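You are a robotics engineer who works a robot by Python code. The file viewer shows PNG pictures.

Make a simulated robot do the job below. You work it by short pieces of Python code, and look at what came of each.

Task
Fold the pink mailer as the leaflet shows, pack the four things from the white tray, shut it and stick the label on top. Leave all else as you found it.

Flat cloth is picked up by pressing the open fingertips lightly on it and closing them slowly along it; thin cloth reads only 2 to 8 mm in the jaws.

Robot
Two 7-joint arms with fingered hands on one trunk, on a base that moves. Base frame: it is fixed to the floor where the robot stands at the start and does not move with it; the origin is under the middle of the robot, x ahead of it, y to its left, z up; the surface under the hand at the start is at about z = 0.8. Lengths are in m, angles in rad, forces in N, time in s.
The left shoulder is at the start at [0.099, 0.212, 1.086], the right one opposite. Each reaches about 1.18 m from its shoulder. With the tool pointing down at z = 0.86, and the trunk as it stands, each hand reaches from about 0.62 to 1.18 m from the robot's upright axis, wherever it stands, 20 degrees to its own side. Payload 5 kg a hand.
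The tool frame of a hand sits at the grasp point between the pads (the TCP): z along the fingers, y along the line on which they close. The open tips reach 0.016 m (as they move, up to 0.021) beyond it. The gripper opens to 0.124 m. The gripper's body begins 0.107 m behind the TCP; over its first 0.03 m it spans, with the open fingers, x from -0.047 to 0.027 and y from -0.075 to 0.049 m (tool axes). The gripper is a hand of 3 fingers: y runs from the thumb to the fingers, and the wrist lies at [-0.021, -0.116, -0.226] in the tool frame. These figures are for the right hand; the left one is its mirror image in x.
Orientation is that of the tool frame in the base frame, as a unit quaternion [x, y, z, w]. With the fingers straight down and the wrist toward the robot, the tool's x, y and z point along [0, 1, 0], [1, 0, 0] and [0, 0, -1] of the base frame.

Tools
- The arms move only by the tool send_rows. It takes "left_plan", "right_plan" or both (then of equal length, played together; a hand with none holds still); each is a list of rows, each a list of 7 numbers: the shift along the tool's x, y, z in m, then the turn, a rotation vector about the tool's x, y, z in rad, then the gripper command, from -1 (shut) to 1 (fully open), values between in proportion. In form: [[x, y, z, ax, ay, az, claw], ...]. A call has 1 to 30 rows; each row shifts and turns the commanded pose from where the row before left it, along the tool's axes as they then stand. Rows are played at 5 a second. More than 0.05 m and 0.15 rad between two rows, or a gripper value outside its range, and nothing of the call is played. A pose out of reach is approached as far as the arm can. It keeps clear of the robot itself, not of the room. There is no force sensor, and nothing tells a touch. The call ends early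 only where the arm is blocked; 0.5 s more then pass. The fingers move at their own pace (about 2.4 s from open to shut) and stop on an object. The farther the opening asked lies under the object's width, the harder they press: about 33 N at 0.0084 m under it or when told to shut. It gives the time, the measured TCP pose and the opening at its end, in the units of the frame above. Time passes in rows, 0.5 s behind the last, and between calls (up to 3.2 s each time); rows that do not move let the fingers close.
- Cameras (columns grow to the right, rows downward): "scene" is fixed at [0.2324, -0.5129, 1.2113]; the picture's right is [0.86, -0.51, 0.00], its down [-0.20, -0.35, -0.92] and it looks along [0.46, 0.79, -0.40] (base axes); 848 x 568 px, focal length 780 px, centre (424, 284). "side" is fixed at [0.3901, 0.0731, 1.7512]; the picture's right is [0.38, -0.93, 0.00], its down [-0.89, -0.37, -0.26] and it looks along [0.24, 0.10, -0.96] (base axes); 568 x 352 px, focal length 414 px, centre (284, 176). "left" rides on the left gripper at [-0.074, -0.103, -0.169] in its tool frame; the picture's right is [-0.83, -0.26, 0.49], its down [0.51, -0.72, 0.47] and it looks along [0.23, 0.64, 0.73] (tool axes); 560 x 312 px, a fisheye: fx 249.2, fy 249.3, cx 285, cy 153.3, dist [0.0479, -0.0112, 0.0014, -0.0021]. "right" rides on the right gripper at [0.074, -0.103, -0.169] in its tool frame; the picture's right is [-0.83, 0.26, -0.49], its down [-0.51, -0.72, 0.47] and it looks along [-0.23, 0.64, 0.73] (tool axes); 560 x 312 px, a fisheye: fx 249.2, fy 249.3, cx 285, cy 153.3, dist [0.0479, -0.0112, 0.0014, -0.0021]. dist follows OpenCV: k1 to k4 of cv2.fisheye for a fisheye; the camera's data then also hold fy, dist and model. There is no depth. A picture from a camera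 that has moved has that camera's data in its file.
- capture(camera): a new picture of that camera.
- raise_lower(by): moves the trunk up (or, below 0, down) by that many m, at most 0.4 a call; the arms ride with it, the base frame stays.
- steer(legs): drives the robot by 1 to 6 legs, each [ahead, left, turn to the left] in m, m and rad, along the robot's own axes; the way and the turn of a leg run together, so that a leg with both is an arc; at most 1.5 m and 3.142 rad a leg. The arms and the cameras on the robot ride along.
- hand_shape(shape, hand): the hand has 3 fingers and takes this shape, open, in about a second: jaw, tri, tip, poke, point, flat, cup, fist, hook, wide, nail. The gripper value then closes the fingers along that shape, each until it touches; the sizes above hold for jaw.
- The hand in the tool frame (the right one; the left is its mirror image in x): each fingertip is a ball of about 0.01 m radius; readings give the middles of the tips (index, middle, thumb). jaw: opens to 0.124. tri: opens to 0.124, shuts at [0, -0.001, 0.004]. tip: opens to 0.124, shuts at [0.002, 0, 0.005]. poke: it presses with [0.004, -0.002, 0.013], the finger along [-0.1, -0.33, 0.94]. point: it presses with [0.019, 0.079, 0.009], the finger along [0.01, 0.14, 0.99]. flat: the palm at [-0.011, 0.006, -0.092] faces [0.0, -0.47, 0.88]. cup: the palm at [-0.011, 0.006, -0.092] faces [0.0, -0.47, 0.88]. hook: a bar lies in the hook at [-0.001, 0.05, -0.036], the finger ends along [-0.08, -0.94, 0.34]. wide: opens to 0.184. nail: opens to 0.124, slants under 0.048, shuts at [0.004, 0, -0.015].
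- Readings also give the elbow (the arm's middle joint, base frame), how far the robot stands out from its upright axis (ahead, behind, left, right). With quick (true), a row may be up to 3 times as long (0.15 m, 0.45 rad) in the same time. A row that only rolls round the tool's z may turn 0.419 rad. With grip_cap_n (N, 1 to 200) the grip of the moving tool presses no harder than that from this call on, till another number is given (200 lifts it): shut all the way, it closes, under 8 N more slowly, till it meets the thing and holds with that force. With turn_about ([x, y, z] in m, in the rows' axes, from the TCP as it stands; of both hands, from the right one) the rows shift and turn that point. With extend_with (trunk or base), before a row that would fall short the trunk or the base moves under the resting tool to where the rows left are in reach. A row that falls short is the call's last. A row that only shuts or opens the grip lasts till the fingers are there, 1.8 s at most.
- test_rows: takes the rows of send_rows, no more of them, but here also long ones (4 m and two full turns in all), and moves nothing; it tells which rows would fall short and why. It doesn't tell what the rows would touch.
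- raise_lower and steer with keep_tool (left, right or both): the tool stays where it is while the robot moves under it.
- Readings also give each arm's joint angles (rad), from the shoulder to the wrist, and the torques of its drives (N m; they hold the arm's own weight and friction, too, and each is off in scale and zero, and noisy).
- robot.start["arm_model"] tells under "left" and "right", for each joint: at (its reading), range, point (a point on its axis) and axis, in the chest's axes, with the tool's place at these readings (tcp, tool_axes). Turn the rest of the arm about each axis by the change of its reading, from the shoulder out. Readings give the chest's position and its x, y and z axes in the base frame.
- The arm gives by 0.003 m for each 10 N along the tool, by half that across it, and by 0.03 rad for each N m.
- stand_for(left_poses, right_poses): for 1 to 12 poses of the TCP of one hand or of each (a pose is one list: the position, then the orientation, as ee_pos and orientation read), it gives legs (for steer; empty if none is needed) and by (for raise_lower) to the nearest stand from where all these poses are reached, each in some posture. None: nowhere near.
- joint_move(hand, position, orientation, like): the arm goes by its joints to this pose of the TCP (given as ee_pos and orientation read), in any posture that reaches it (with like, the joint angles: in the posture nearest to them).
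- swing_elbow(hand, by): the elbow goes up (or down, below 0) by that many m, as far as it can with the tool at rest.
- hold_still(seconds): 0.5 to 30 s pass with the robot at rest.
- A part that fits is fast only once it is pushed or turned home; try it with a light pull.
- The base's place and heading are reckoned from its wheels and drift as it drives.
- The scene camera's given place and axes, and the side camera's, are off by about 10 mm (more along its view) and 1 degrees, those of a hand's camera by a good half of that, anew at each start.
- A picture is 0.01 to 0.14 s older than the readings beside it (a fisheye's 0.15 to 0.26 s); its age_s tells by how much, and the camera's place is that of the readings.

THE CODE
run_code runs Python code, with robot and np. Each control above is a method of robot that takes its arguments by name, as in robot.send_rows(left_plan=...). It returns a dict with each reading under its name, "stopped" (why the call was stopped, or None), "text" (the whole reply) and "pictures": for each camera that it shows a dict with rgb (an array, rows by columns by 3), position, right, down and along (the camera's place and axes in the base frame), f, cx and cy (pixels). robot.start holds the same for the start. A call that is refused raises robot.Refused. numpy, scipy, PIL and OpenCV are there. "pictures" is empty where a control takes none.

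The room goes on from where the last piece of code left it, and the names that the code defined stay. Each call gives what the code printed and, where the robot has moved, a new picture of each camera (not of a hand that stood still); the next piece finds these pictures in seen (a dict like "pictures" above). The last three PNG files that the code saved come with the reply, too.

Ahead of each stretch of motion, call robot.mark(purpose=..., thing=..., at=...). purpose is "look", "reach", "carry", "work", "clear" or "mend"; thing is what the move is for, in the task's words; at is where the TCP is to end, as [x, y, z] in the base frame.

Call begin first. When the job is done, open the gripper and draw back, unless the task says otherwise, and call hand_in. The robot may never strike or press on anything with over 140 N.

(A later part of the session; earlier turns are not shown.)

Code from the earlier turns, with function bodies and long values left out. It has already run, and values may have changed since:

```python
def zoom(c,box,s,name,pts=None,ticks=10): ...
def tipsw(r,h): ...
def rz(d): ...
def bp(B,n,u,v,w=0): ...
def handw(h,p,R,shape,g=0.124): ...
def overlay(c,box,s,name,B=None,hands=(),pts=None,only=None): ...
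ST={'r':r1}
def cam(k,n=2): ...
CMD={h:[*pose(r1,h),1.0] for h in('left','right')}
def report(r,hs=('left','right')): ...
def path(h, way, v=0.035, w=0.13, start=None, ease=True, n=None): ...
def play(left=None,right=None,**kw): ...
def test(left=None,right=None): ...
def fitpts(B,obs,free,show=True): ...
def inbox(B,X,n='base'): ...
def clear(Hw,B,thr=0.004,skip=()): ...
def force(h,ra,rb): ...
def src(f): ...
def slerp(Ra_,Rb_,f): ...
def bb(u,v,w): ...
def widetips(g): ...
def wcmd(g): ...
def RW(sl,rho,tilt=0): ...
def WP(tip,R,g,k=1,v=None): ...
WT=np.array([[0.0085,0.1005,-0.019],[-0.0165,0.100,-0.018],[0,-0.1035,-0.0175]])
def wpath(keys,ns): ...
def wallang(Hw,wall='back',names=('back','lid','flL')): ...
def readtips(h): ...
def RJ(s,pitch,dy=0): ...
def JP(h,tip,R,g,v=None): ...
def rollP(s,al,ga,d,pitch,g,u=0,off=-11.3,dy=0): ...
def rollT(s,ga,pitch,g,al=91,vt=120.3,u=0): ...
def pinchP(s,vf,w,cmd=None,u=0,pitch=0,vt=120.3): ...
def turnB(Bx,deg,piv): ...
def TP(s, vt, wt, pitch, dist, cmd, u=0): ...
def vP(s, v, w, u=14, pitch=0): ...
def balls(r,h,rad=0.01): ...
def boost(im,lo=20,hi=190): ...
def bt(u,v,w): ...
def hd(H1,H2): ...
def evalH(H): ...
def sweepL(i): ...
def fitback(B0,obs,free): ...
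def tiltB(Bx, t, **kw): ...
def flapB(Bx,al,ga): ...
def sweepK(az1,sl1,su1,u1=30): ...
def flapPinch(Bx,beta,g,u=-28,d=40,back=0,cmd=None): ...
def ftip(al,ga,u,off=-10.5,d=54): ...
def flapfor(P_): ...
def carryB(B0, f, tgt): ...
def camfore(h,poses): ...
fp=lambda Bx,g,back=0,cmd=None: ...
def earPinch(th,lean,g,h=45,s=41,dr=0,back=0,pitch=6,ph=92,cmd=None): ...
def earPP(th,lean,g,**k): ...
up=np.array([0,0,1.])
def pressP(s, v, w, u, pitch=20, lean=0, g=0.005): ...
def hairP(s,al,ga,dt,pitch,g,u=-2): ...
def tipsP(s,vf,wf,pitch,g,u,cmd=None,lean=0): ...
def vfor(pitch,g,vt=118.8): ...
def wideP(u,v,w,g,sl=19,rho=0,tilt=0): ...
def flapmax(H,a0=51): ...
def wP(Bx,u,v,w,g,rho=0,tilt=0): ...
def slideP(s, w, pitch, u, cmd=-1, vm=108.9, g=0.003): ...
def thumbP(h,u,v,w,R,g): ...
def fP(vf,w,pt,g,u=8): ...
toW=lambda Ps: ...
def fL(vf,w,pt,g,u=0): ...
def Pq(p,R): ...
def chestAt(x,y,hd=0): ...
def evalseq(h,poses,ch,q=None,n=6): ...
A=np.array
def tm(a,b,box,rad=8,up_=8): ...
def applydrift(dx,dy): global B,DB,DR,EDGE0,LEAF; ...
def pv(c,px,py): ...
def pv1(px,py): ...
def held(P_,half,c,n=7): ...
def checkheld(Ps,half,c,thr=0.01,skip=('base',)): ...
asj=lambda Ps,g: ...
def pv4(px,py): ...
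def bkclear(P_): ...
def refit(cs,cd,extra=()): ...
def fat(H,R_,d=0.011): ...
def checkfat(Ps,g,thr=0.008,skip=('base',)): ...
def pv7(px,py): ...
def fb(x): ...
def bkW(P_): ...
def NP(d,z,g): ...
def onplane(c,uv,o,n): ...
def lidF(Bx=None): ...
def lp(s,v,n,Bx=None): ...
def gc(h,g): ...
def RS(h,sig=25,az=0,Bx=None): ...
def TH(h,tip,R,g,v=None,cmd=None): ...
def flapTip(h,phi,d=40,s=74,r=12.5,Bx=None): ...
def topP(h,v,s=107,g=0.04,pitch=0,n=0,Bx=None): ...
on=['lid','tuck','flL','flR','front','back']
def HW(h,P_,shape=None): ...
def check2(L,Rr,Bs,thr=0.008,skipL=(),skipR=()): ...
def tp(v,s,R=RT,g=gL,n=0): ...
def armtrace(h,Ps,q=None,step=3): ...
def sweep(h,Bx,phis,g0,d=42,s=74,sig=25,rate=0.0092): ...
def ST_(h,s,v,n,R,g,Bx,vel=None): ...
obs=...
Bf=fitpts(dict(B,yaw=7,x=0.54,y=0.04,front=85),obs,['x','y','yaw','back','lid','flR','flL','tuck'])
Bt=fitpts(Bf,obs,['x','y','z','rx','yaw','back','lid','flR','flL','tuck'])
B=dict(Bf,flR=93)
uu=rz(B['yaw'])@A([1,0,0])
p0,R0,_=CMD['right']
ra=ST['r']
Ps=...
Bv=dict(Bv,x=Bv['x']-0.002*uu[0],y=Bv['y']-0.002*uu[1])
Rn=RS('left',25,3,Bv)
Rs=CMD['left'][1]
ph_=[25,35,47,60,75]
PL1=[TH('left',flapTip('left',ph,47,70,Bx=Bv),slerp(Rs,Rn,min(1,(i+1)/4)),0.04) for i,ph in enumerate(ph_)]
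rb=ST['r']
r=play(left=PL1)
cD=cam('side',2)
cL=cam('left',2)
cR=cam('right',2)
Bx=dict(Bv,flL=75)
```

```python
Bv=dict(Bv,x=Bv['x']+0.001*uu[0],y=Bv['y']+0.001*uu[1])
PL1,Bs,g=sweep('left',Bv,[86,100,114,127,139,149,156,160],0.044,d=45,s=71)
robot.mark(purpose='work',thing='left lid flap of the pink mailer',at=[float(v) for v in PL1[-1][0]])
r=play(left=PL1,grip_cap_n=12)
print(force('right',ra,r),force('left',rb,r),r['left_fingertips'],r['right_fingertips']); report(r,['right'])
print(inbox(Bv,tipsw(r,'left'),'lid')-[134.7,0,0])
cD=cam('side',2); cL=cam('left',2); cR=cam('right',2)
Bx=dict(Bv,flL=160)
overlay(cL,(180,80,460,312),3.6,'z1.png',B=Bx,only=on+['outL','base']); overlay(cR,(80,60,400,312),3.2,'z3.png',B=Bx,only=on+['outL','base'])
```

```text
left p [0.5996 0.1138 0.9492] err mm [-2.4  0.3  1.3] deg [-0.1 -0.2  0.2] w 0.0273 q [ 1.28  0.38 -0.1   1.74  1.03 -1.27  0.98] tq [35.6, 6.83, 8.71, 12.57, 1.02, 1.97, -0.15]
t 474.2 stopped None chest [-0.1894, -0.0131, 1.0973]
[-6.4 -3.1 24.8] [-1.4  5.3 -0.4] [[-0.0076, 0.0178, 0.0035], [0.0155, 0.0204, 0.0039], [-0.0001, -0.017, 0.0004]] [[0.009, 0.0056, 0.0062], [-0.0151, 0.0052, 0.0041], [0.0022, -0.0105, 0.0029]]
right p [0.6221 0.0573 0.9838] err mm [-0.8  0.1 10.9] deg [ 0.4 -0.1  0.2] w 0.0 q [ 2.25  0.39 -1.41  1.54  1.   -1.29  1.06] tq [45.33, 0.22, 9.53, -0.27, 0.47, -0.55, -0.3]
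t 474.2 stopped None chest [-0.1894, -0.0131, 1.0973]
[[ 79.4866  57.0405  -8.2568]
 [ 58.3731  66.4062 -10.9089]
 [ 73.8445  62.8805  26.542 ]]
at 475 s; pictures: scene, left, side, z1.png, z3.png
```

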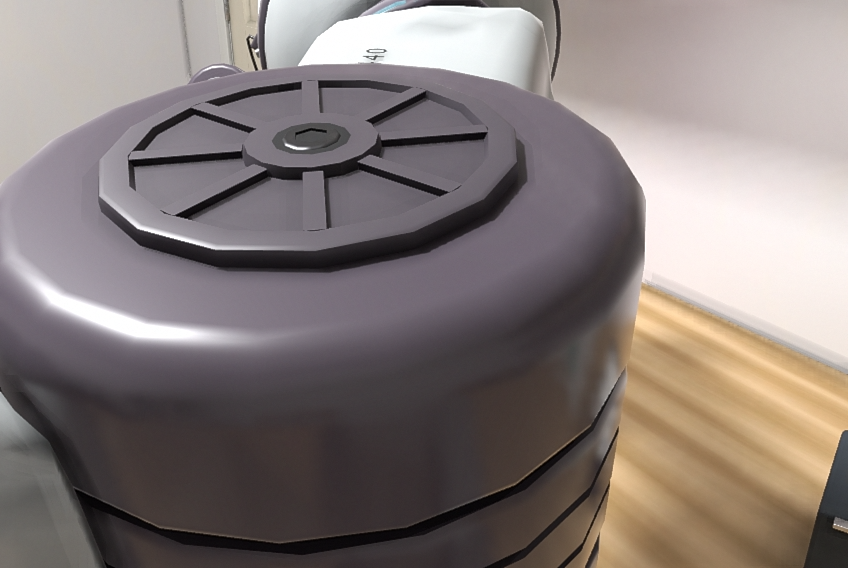

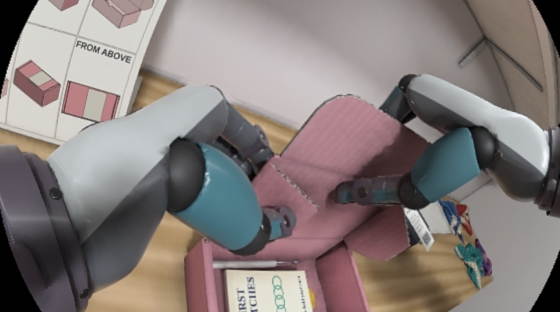

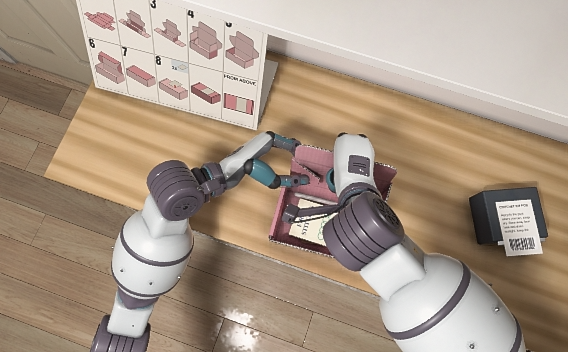

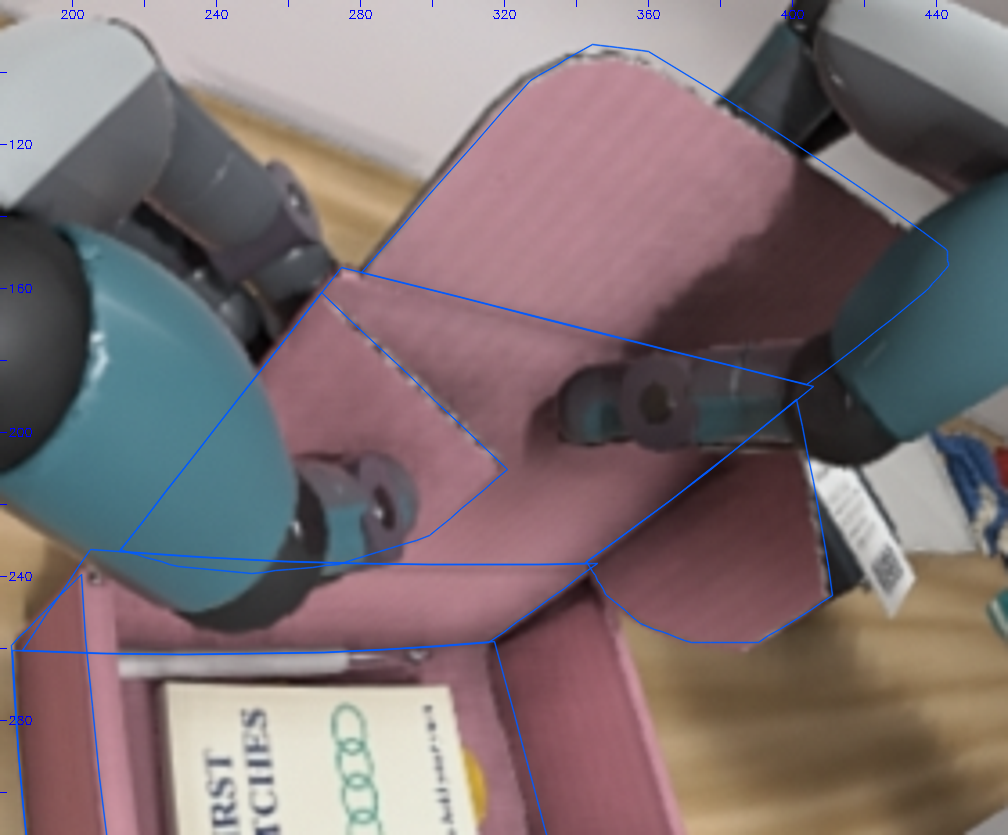

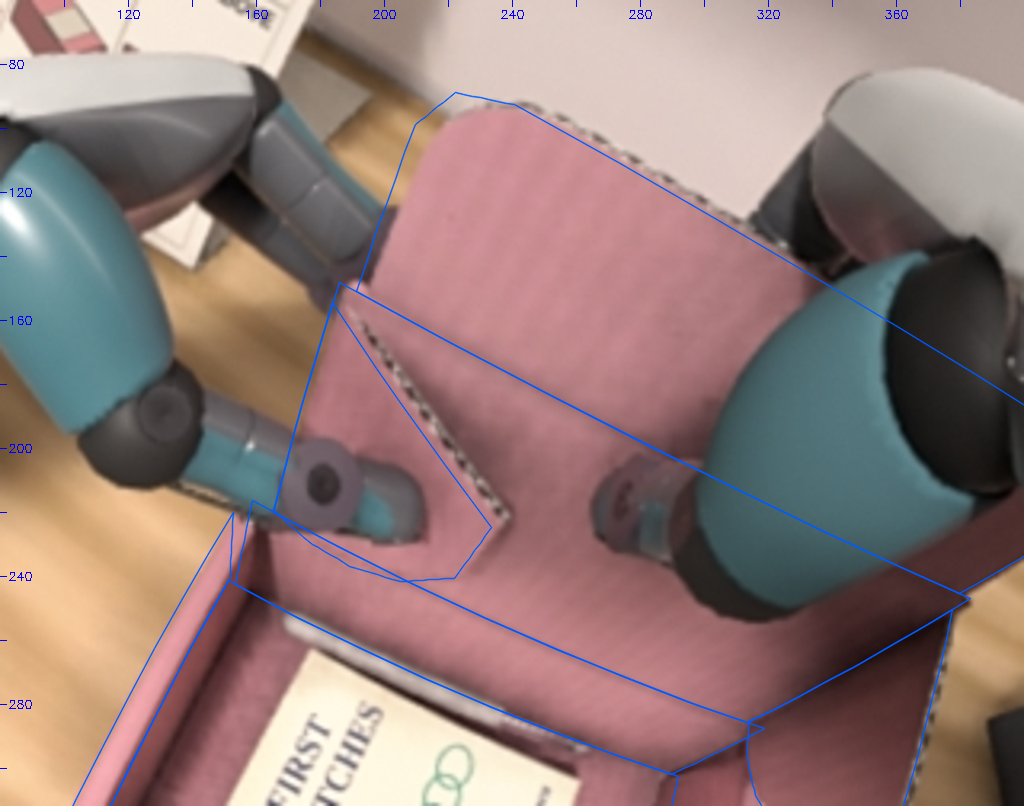

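```python
import linecache,re
print(WT)
ks=[k for k in linecache.cache if str(k).startswith('code')]
print(len(ks))
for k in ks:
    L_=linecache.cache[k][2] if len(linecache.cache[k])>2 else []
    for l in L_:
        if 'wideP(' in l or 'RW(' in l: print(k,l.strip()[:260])
```

```text
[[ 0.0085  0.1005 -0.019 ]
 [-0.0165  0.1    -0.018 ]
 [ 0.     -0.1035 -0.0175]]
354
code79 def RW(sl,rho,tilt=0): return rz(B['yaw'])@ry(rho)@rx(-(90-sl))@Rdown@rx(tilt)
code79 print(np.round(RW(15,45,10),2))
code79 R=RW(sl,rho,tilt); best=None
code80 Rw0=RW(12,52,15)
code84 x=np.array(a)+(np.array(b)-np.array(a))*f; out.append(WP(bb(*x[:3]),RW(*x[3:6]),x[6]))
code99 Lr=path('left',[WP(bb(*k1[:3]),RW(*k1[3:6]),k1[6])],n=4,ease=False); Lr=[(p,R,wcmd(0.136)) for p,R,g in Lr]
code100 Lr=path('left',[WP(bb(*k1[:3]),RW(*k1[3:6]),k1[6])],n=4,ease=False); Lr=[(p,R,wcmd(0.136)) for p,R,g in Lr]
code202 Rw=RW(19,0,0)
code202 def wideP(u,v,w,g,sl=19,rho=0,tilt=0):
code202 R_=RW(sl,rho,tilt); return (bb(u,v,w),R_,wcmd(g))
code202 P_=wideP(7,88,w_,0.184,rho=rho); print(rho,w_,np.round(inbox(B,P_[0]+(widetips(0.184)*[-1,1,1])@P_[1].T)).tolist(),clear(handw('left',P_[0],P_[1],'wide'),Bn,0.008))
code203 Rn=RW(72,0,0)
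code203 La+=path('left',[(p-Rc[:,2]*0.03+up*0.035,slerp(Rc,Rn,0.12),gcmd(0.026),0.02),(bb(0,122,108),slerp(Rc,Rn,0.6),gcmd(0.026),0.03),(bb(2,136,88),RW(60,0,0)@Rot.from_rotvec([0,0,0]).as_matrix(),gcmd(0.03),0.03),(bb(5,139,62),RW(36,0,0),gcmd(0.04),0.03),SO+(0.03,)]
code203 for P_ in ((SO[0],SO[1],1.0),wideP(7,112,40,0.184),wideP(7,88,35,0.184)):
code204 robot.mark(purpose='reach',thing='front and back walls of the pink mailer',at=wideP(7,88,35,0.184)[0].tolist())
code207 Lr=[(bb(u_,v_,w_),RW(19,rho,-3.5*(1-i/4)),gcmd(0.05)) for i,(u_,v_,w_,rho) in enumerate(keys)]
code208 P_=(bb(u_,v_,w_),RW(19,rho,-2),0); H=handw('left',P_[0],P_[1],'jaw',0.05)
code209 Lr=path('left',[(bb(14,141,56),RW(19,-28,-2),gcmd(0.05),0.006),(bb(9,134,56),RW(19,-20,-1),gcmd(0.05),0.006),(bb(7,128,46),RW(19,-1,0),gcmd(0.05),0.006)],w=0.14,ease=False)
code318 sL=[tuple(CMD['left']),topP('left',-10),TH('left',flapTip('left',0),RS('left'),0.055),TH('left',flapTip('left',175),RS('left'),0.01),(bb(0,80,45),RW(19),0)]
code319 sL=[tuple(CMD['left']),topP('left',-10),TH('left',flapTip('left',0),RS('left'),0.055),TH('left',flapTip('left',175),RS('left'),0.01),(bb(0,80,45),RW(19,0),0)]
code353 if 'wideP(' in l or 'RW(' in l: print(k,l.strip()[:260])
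at 475 s; pictures: none, as the robot has not moved
```

```python
Rn=CMD['left'][1]
Ps=[TH('left',flapTip('left',ph,45,71,Bx=Bv),Rn,g) for ph,g in[(148,0.032),(128,0.044),(106,0.052),(86,0.06)]]
Ps+=[TH('left',lp(68,128,46,Bv),Rn,0.072)]
Rw=RW(19,0,0)
way=[(bb(45,150,112),slerp(Rn,Rw,0.4),wcmd(0.105),0.022),(bb(8,152,62),Rw,wcmd(0.16),0.022),(bb(1,135,44),Rw,wcmd(0.175),0.02),(bb(0.5,87,33),Rw,wcmd(0.175),0.02)]
Ps+=path('left',way,start=Ps[-1])
print(len(Ps),[round((P_[2]+1)/2*0.184,3) for P_ in Ps])
check2(Ps[4:],None,dict(Bv,flL=88),thr=0.012); test(left=Ps)
for g in (0.15,0.14,0.135,0.13):
    print(g,np.round(inbox(B,Ps[-1][0]+(widetips(g)*[-1,1,1])@Rw.T)).tolist(),clear(handw('left',Ps[-1][0],Rw,'wide',g*0.124/0.184),Bv,0.003))
```

```text
15 [0.032, 0.044, 0.052, 0.06, 0.072, 0.08, 0.095, 0.111, 0.13, 0.149, 0.165, 0.175, 0.175, 0.175, 0.175]
left 11 {}
   q range [ 0.94  0.33 -0.03  1.69  1.13 -1.3   0.71] [ 1.27  0.45  0.1   1.87  1.23 -1.07  0.89]
right 11 {'index/lid': (2.2, 0), 'index/tuck': (7.8, 0), 'middle/lid': (3.4, 0), 'middle/tuck': (9.2, 0), 'thumb/lid': (-5.6, 0), 'thumb/tuck': (7.9, 0), 'palm/tuck': (4.2, 0)}
   q range [ 2.23  0.39 -1.42  1.54  0.99 -1.3   1.07] [ 2.24  0.39 -1.41  1.54  0.99 -1.29  1.07]
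camfore 112 112
every row is in reach
left fingertips at the last pose, as now bent (base frame): [[0.546, 0.124, 0.842], [0.545, 0.132, 0.818], [0.516, 0.124, 0.835]]
0.15 [[85.0, 88.0, 43.0], [85.0, 95.0, 19.0], [-85.0, 91.0, 34.0]] {'thumb/front': -2.5, 'thumb/efL': -2.5, 'thumb/outL': -2.5}
0.14 [[80.0, 84.0, 41.0], [80.0, 92.0, 18.0], [-80.0, 89.0, 34.0]] {'index/back': 0.1, 'index/ebL': 0.1, 'thumb/front': -8.1, 'thumb/efL': -8.1, 'thumb/outL': -7.7, 'thumb/inL': -0.3}
0.135 [[77.0, 83.0, 41.0], [78.0, 90.0, 17.0], [-78.0, 87.0, 33.0]] {'index/back': -2.4, 'index/ebL': -2.4, 'index/outL': 0.7, 'thumb/front': -10.6, 'thumb/efL': -10.6, 'thumb/outL': -10.0, 'thumb/inL': -3.1}
0.13 [[75.0, 82.0, 41.0], [75.0, 89.0, 17.0], [-75.0, 86.0, 33.0]] {'index/back': -4.8, 'index/ebL': -4.8, 'index/outL': -1.6, 'middle/back': 0.8, 'middle/ebL': 0.8, 'middle/outL': 1.1, 'thumb/front': -11.0, 'thumb/efL': -12.0, 'thumb/outL': -10.6, 'thumb/inL': -5.9}
at 475 s; pictures: scene, side
```

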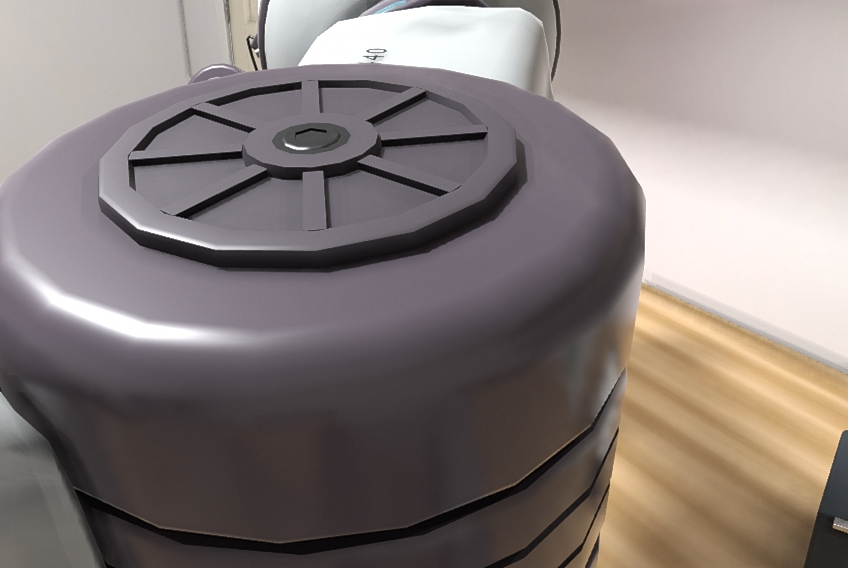

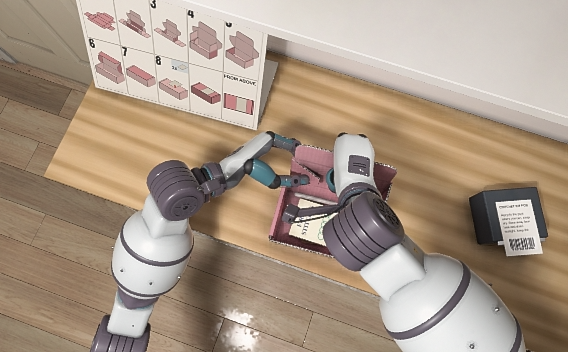

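```python
Ps=Ps[:5]
way=[(bb(45,150,112),slerp(Rn,Rw,0.4),wcmd(0.105),0.022),(bb(8,152,62),Rw,wcmd(0.16),0.022),(bb(0,135,45),Rw,wcmd(0.172),0.02),(bb(-1,91,34),Rw,wcmd(0.172),0.02)]
Ps+=path('left',way,start=Ps[-1])
robot.mark(purpose='reach',thing='left end of the pink mailer',at=[float(v) for v in Ps[-1][0]])
r=play(left=Ps)
print(np.round(inbox(B,tipsw(r,'left')),1))
cD=cam('side',3); cL=cam('left',3); cR=cam('right',3)
Bx=dict(Bv,flL=88)
overlay(cD,(200,120,420,300),4.5,'z2.png',B=Bx,only=on+['outL','base']); overlay(cL,(160,0,560,312),2.6,'z1.png',B=Bx,only=on+['outL','base']); overlay(cR,(40,60,400,312),2.9,'z3.png',B=Bx,only=on+['outL','base'])
```

```text
left p [0.5233 0.1368 0.839 ] err mm [-4.7  4.7  3.2] deg [-0.2 -1.   1.6] w 0.1179 q [ 0.92  0.33  0.05  1.89  1.11 -1.06  0.75] tq [27.72, 6.11, 1.56, 13.11, 1.33, 1.35, -0.34]
t 478.7 stopped None chest [-0.1931, -0.0137, 1.0992]
[[ 70.   93.9  45. ]
 [ 62.4  97.7  21.9]
 [-73.7  91.2  35.7]]
at 480 s; pictures: scene, right, left, side, z2.png, z1.png, z3.png
```

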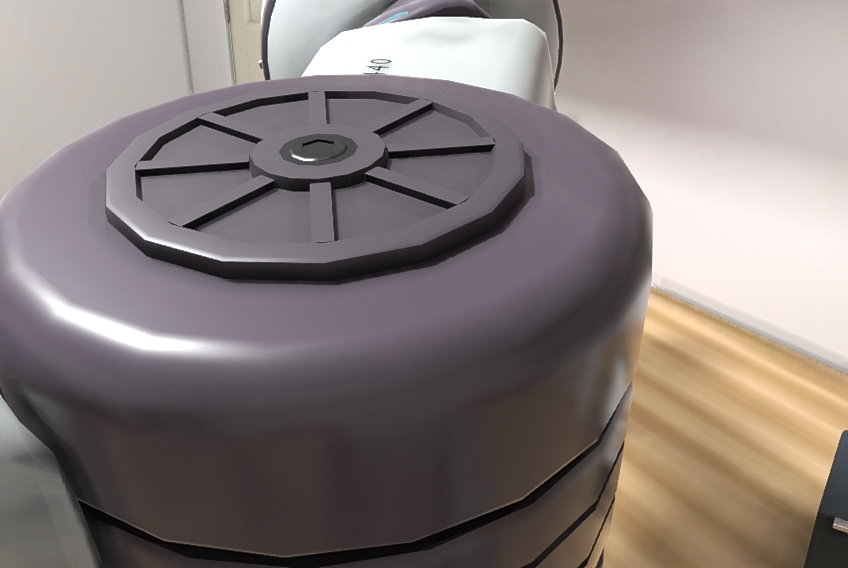

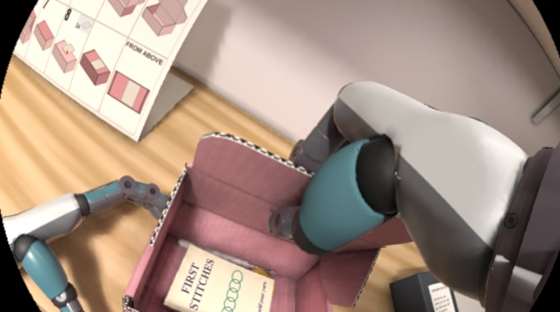

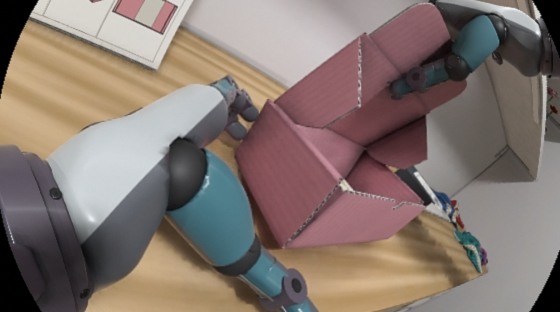

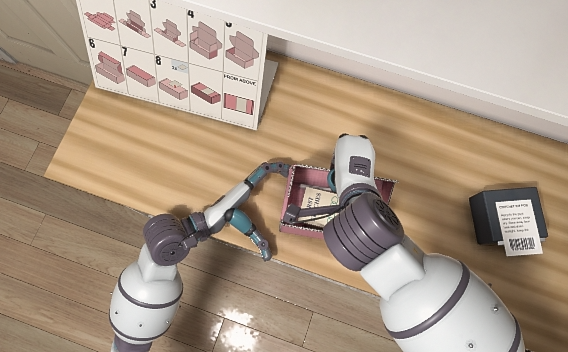

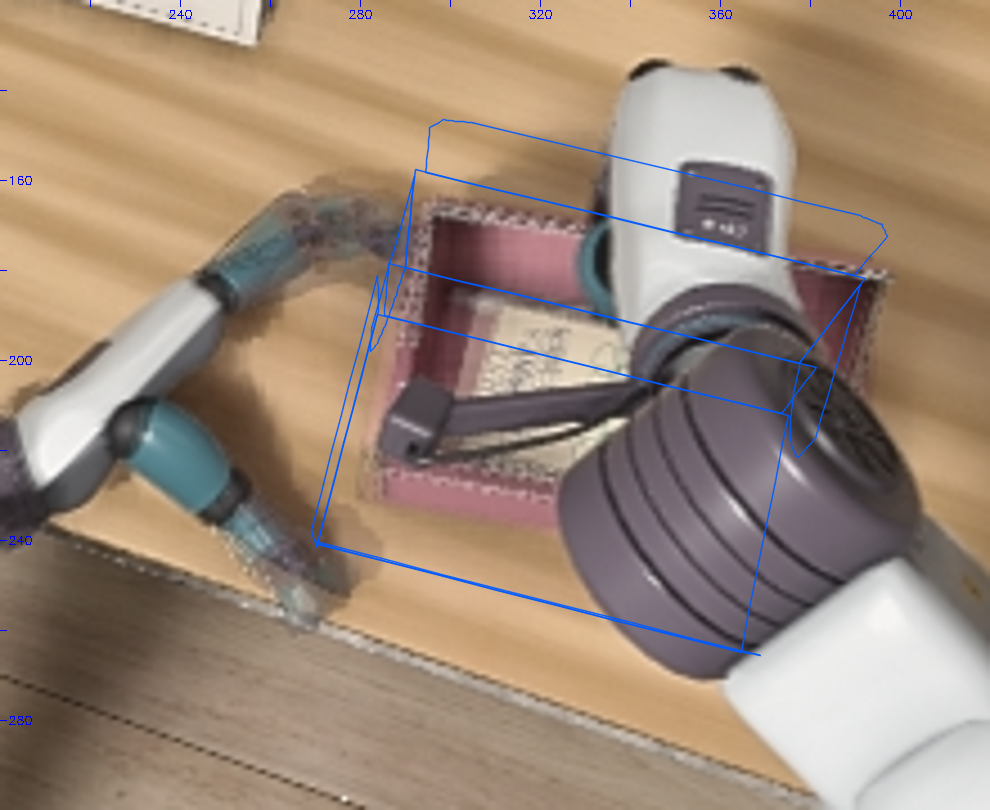

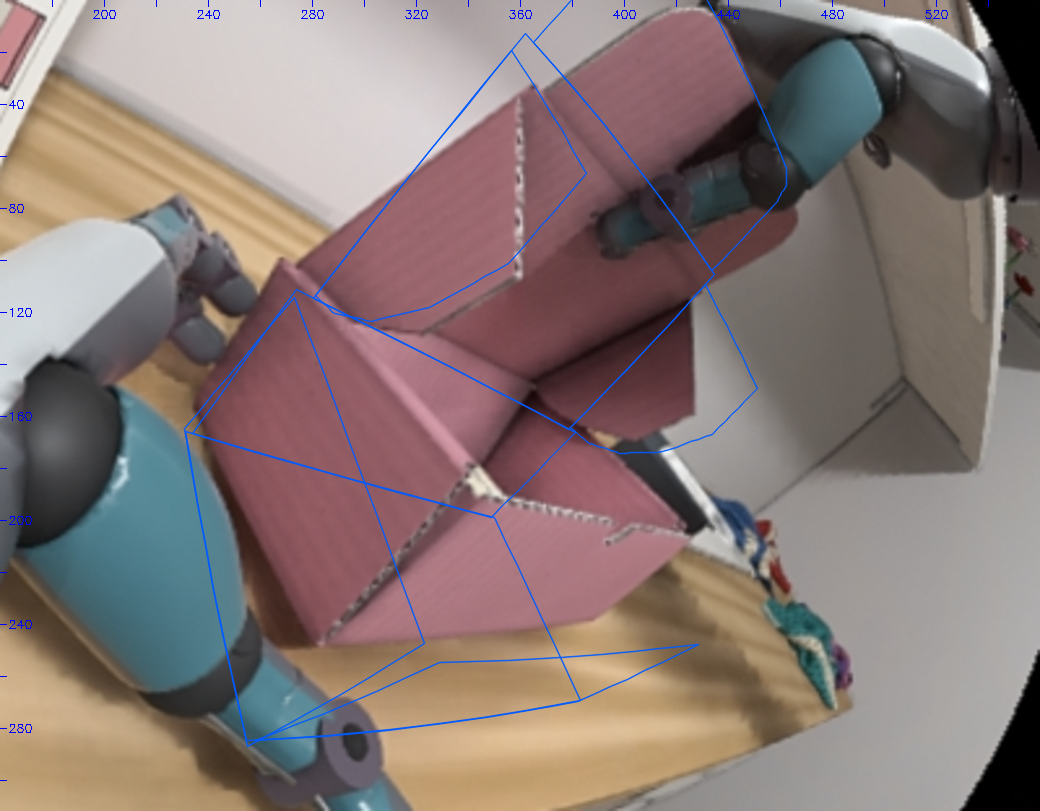

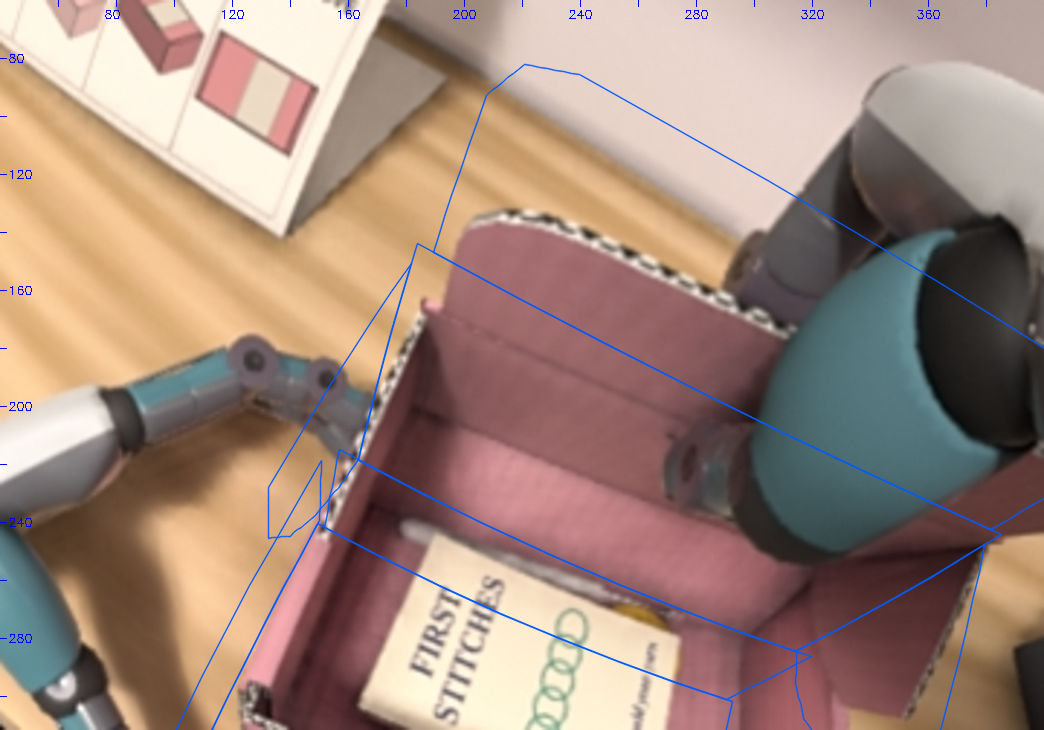

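```python
r=robot.capture(camera='scene')
try:
    report(r); print(r['left_fingertips'],r['right_fingertips'],force('right',ra,r))
except Exception as e: print(e,r.keys())
cD=cam('side',3); cL=cam('left',3); cR=cam('right',3)
zoom(cD,(200,120,420,300),4.5,'z2.png'); zoom(cL,(160,0,560,312),2.6,'z1.png',ticks=20); zoom(cR,(40,60,400,312),2.9,'z3.png',ticks=20)
```

```text
'left_ee_pos' dict_keys(['stopped', 'text', 'taken', 'pictures'])
Traceback (most recent call last):
  File "code357", line 5, in <module>
    cD=cam('side',3); cL=cam('left',3); cR=cam('right',3)
                         ~~~^^^^^^^^^^
  File "code14", line 36, in cam
    return mv(adj(c,CAL[k]),DR) if k in CAL else adjT(c,ST['r'],k,CALT[k])
                                                 ~~~~^^^^^^^^^^^^^^^^^^^^^
  File "code14", line 6, in adjT
    R=pose(r,h)[1]; return adj(c,np.r_[R@d[:3],R@d[3:]])
      ~~~~^^^^^
  File "code6", line 13, in pose
    def pose(r,h): return np.array(r[h+'_ee_pos']),Rot.from_quat(r[h+'_orientation']).as_matrix()
                                   ~^^^^^^^^^^^^^
KeyError: 'left_ee_pos'
at 480 s; pictures: none, as the robot has not moved
```

```python
r=robot.hold_still(seconds=0.5); report(r); print(r['left_fingertips'],r['right_fingertips'],force('right',ra,r))
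cD=cam('side',3); cL=cam('left',3); cR=cam('right',3)
zoom(cD,(200,120,420,300),4.5,'z2.png'); zoom(cL,(160,0,560,312),2.6,'z1.png',ticks=20); zoom(cR,(40,60,400,312),2.9,'z3.png',ticks=20)
```

```text
left p [0.5258 0.1323 0.8388] err mm [-2.2  0.2  3. ] deg [ 0.1 -0.2  0.4] w 0.1733 q [ 0.93  0.33  0.04  1.88  1.13 -1.07  0.74] tq [25.01, 8.63, 5.0, 13.72, 1.11, 0.83, -0.33]
right p [0.6238 0.0554 0.9781] err mm [ 0.9 -1.8  5.2] deg [ 0.3 -0.1 -0.2] w 0.0 q [ 2.24  0.4  -1.42  1.54  1.   -1.29  1.07] tq [55.71, -3.98, 15.82, 1.17, 0.57, 0.95, -0.01]
t 480.5 stopped None chest [-0.1892, -0.0131, 1.0994]
[[-0.0093, 0.0991, -0.0155], [0.0153, 0.095, -0.0116], [-0.0005, -0.0961, -0.0145]] [[0.0086, 0.0041, 0.0049], [-0.016, 0.0078, 0.0055], [-0.002, -0.0131, 0.0029]] [-2.  -5.3 13.1]
at 481 s; pictures: scene, side, z2.png, z1.png, z3.png
```

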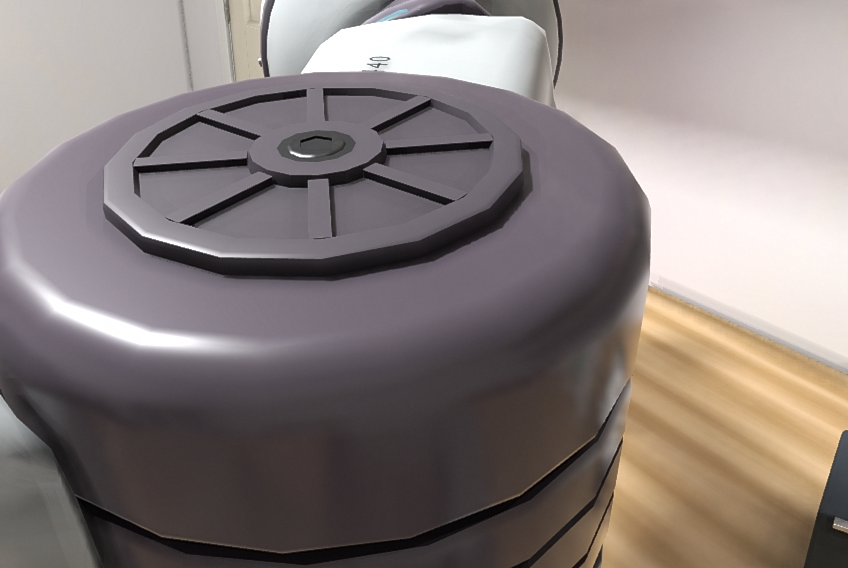

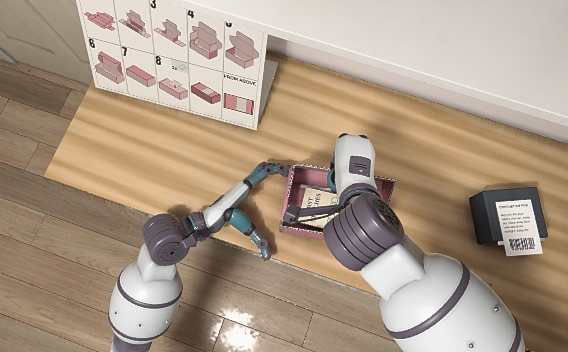

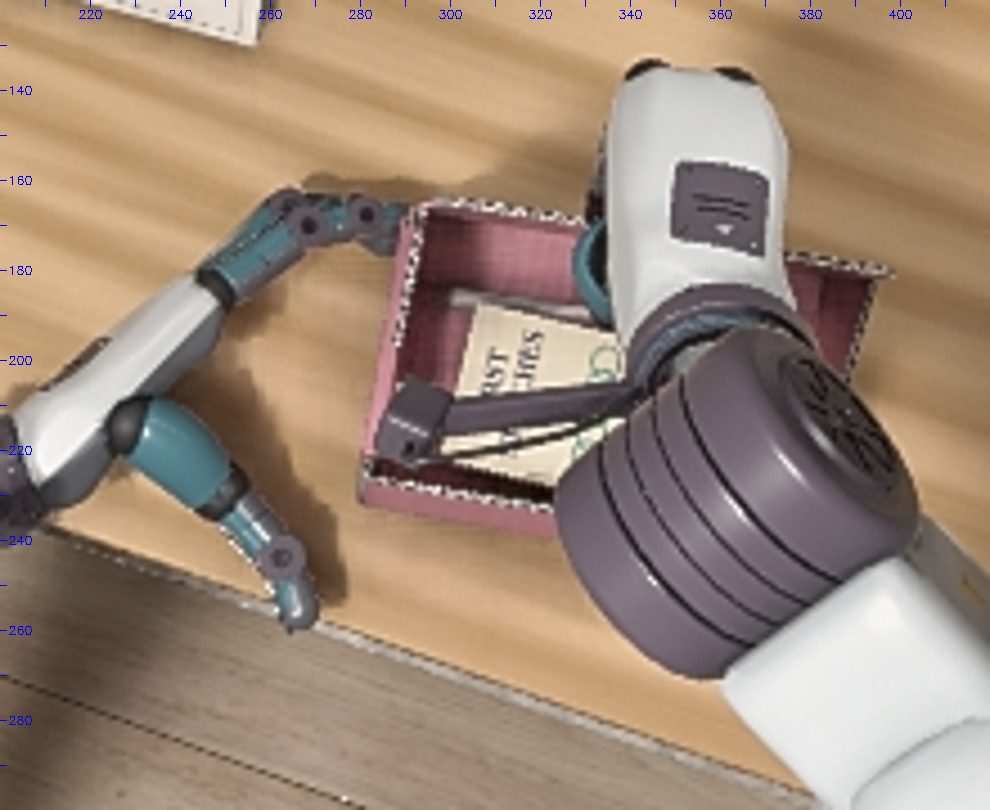

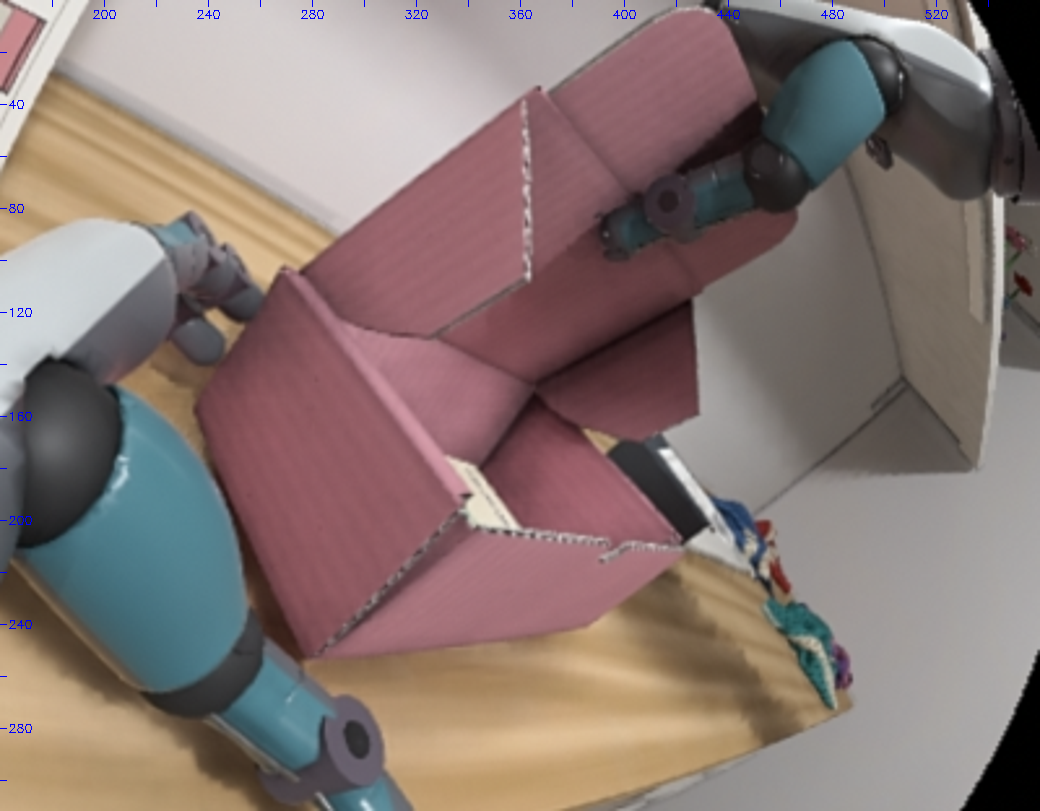

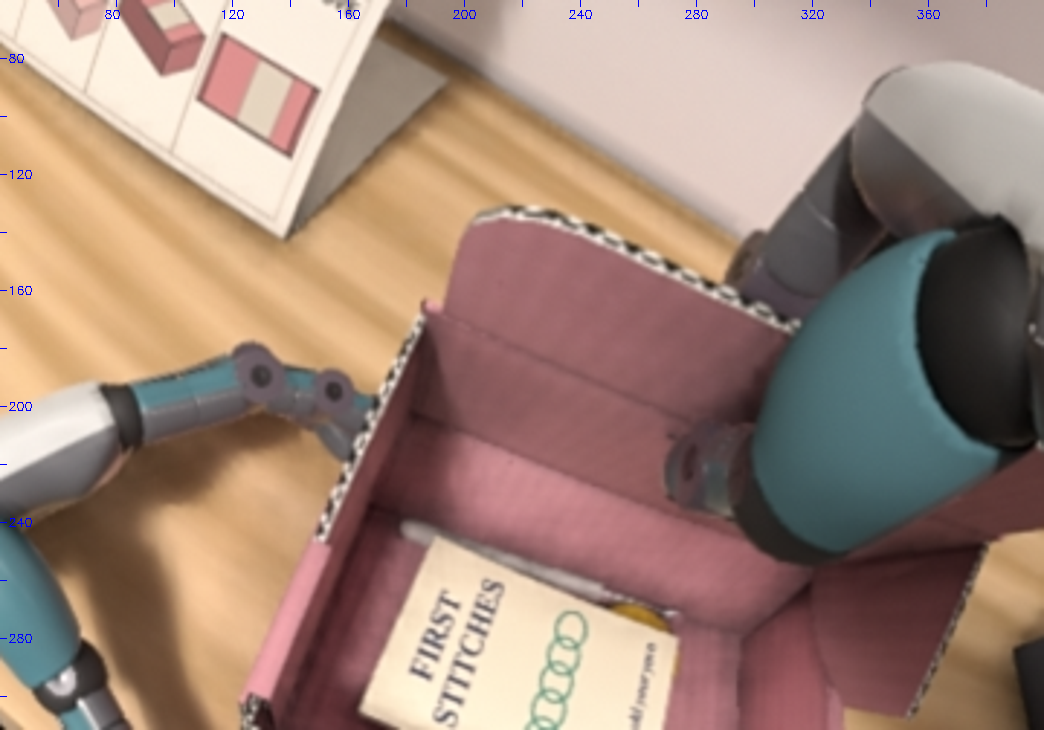

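```python
obs=[(cL,'base',(-61.3,108.5),(277,253)),(cL,'base',(61.3,108.5),(235,158)),(cL,'front',(-134.5,105),(339.5,202)),(cL,'front',(-134.5,-105),(422,210)),(cL,'lid',(253.5,96.7),(367,33.5)),(cL,'flL',(224,160.5),(362.5,108)),(cL,'flR',(224,-160.5),(428,159)),(cL,'base',(-61.3,-105),(386,241)),(cR,'lid',(253.5,96.7),(186.5,163.5)),(cR,'flL',(224,160.5),(150.5,246)),(cR,'flR',(224,-160.5),(354,307)),(cR,'base',(61.3,-101),(294.5,280)),(cD,'base',(-61.3,108.5),(280,231.5)),(cD,'lid',(253.5,-96.7),(398,180.5))]
Bt=fitpts(dict(Bv,ry=15,lid=35,flL=88),obs,['x','y','z','rx','ry','yaw','front','back','lid','flR','flL'])
print([np.round(bp(Bt,'base',u,v),3) for u,v in((-61,-108),(-61,108),(61,-108),(61,108))]); print(inbox(Bt,tipsw(r,'right'),'lid')-[134.7,0,0]); print(np.round(inbox(Bt,tipsw(r,'left')),1))
p0,R0,_=CMD['right']
Ps=[(p0+up*dz,R0,-1.0) for dz in (0.003,0.0055,0.0075,0.0095,0.011,0.0125)]
robot.mark(purpose='mend',thing='pink mailer',at=[float(v) for v in Ps[-1][0]])
r=play(right=Ps); print(force('right',ra,r),r['right_fingertips'])
cD=cam('side',3); cL=cam('left',3); cR=cam('right',3)
zoom(cD,(200,120,420,300),4.5,'z2.png'); zoom(cL,(160,0,560,312),2.6,'z1.png',ticks=20); zoom(cR,(40,60,400,312),2.9,'z3.png',ticks=20)
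```

```text
{'x': 0.5723, 'y': 0.0323, 'z': 0.8067, 'rx': -0.3, 'ry': 8.0, 'yaw': 12.3, 'front': 86.7, 'back': 81.5, 'lid': 31.0, 'flR': 90.5, 'flL': 88.3} res [0.6 0.6 1.7 0.9 1.7 2.9 1.  2.2 2.5 1.9 0.6 1.6 1.4 1.8]
[array([ 0.536, -0.086,  0.816]), array([0.49 , 0.125, 0.815]), array([ 0.654, -0.06 ,  0.799]), array([0.608, 0.151, 0.798])]
[[107.7164  19.3818  -6.0197]
 [105.3009  -5.3519  -7.292 ]
 [111.6261  10.1702  11.6455]]
[[  68.2  111.7   56.9]
 [  68.   116.4   32.1]
 [-123.1  128.1   20.6]]
right p [0.623  0.0564 0.984 ] err mm [ 0.1 -0.8 -1.4] deg [0.2 0.1 0.2] w 0.0 q [ 2.25  0.39 -1.41  1.54  1.   -1.3   1.06] tq [67.97, 0.91, 21.11, 0.5, -0.84, 0.91, 0.05]
t 482.5 stopped None chest [-0.1882, -0.0139, 1.0987]
[ 0.5  0.5 -0.4] [[0.0086, 0.0041, 0.0049], [-0.0161, 0.0069, 0.0054], [-0.0027, -0.0114, 0.0029]]
at 482 s; pictures: scene, right, side, z2.png, z1.png, z3.png
```

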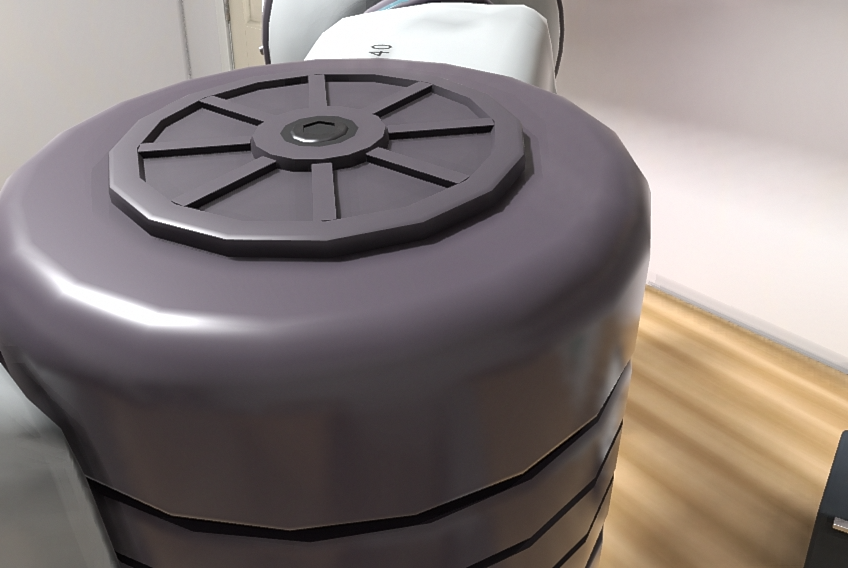

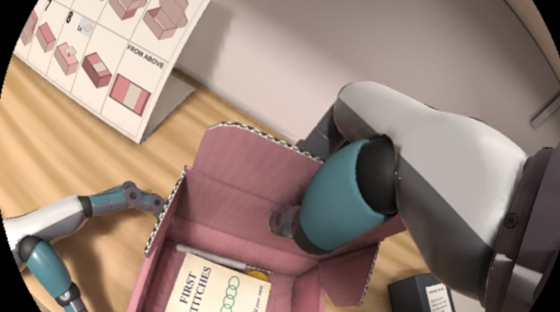

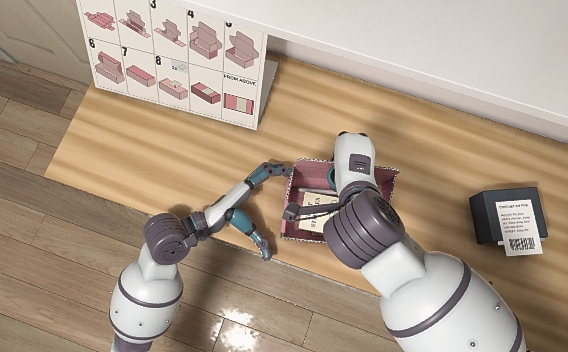

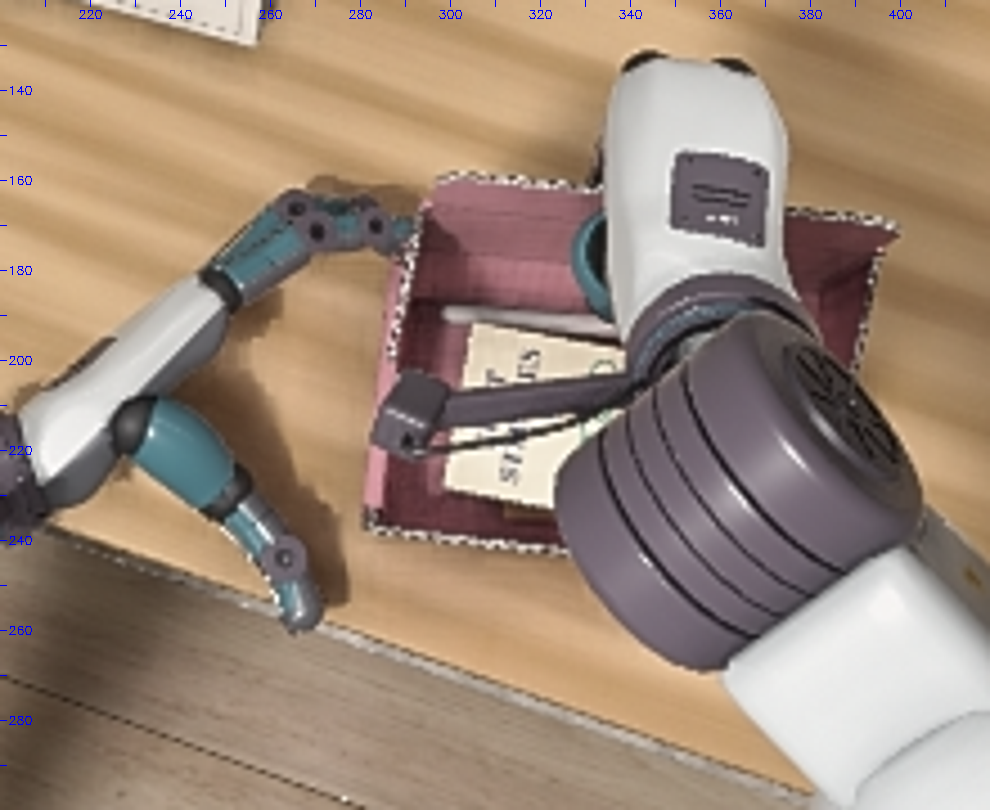

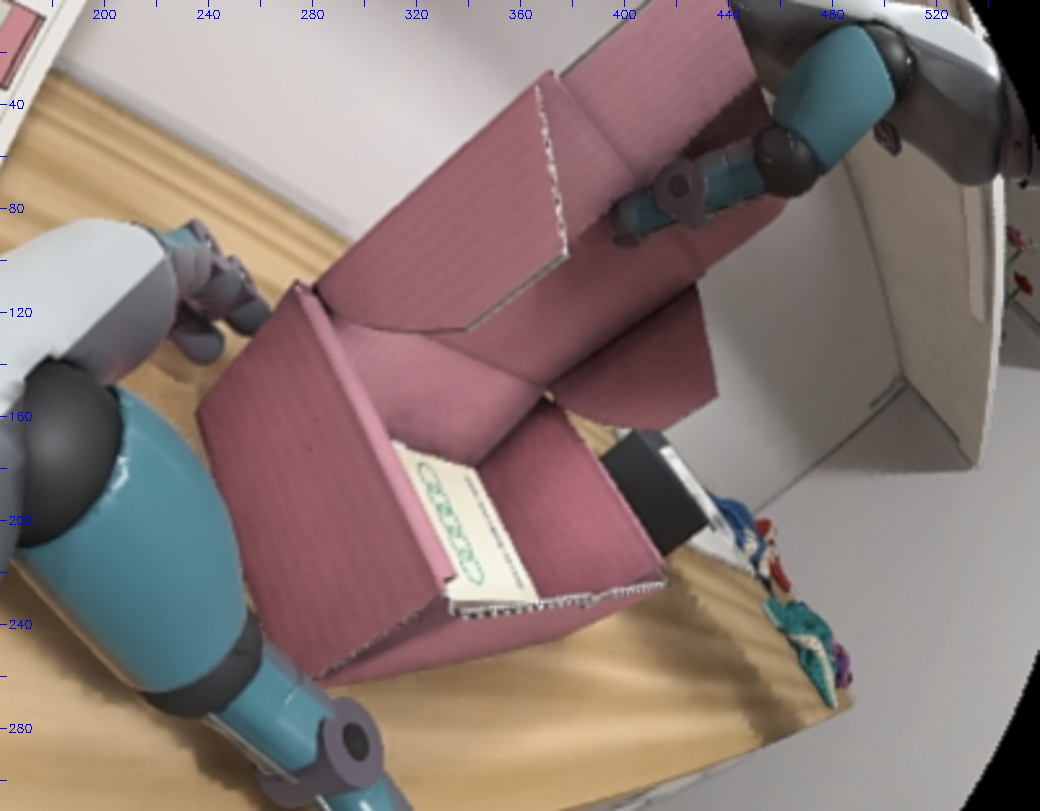

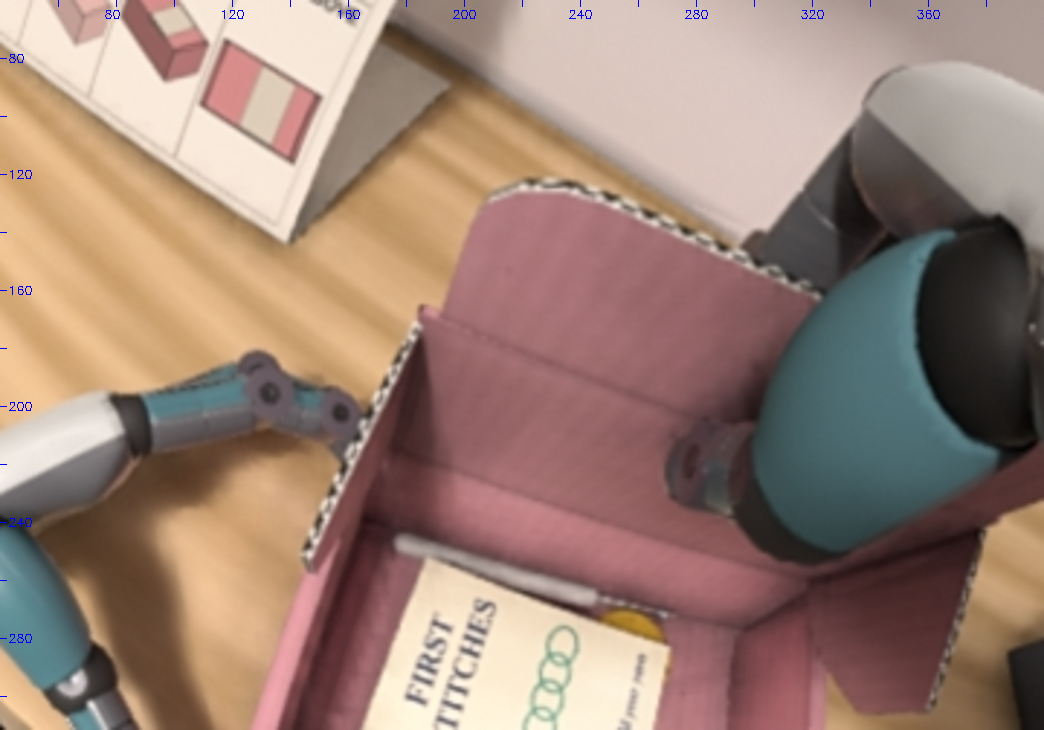

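```python
obs=[(cL,'base',(-61.3,108.5),(280,261)),(cL,'base',(61.3,108.5),(235.5,159)),(cL,'front',(-134.5,105),(336,236)),(cL,'front',(-134.5,-105),(415.5,224.5)),(cL,'lid',(253.5,96.7),(372,27.5)),(cL,'flL',(224,160.5),(377.5,98.5)),(cL,'flR',(224,-160.5),(435.5,152)),(cL,'back',(134.7,105),(277,108.5)),(cR,'lid',(253.5,96.7),(185.5,165.5)),(cR,'flL',(224,160.5),(146,254.5)),(cR,'flR',(224,-160.5),(361,304.5)),(cR,'base',(61.3,-101),(296,277)),(cD,'front',(-134.5,105),(281,238)),(cD,'flL',(224,160.5),(286.5,200)),(cD,'tuck',(316,-87),(399,170))]
Bf=fitpts(dict(Bv,x=0.57,y=0.03,yaw=12,lid=15,flL=88),obs,['x','y','yaw','front','back','lid','flR','flL','tuck'])
print(inbox(Bf,tipsw(r,'right'),'lid')-[134.7,0,0]); print(np.round(inbox(Bf,tipsw(r,'left')),1),r['left_fingertips'])
overlay(cD,(200,120,420,300),4.5,'z2.png',B=Bf,only=on+['outL','base']); overlay(cL,(160,0,560,312),2.6,'z1.png',B=Bf,only=on+['outL','base'])
```

```text
{'x': 0.5725, 'y': 0.0304, 'yaw': 14.9, 'front': 83.1, 'back': 81.8, 'lid': 17.6, 'flR': 89.6, 'flL': 84.3, 'tuck': -4.3} res [8.1 2.2 7.  4.5 3.4 2.8 1.6 5.7 3.7 1.  2.6 0.6 3.3 2.4 2.1]
[[106.0057  20.4414  -6.8368]
 [104.1553  -4.3501  -6.4666]
 [108.4066  11.0438   9.8324]]
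[[  75.   106.9   46.4]
 [  79.5  113.    24.5]
 [-112.8  134.3   39.2]] [[-0.008, 0.0929, -0.013], [0.0149, 0.0966, -0.0121], [0.0, -0.0968, -0.0141]]
at 482 s; pictures: z2.png, z1.png
```

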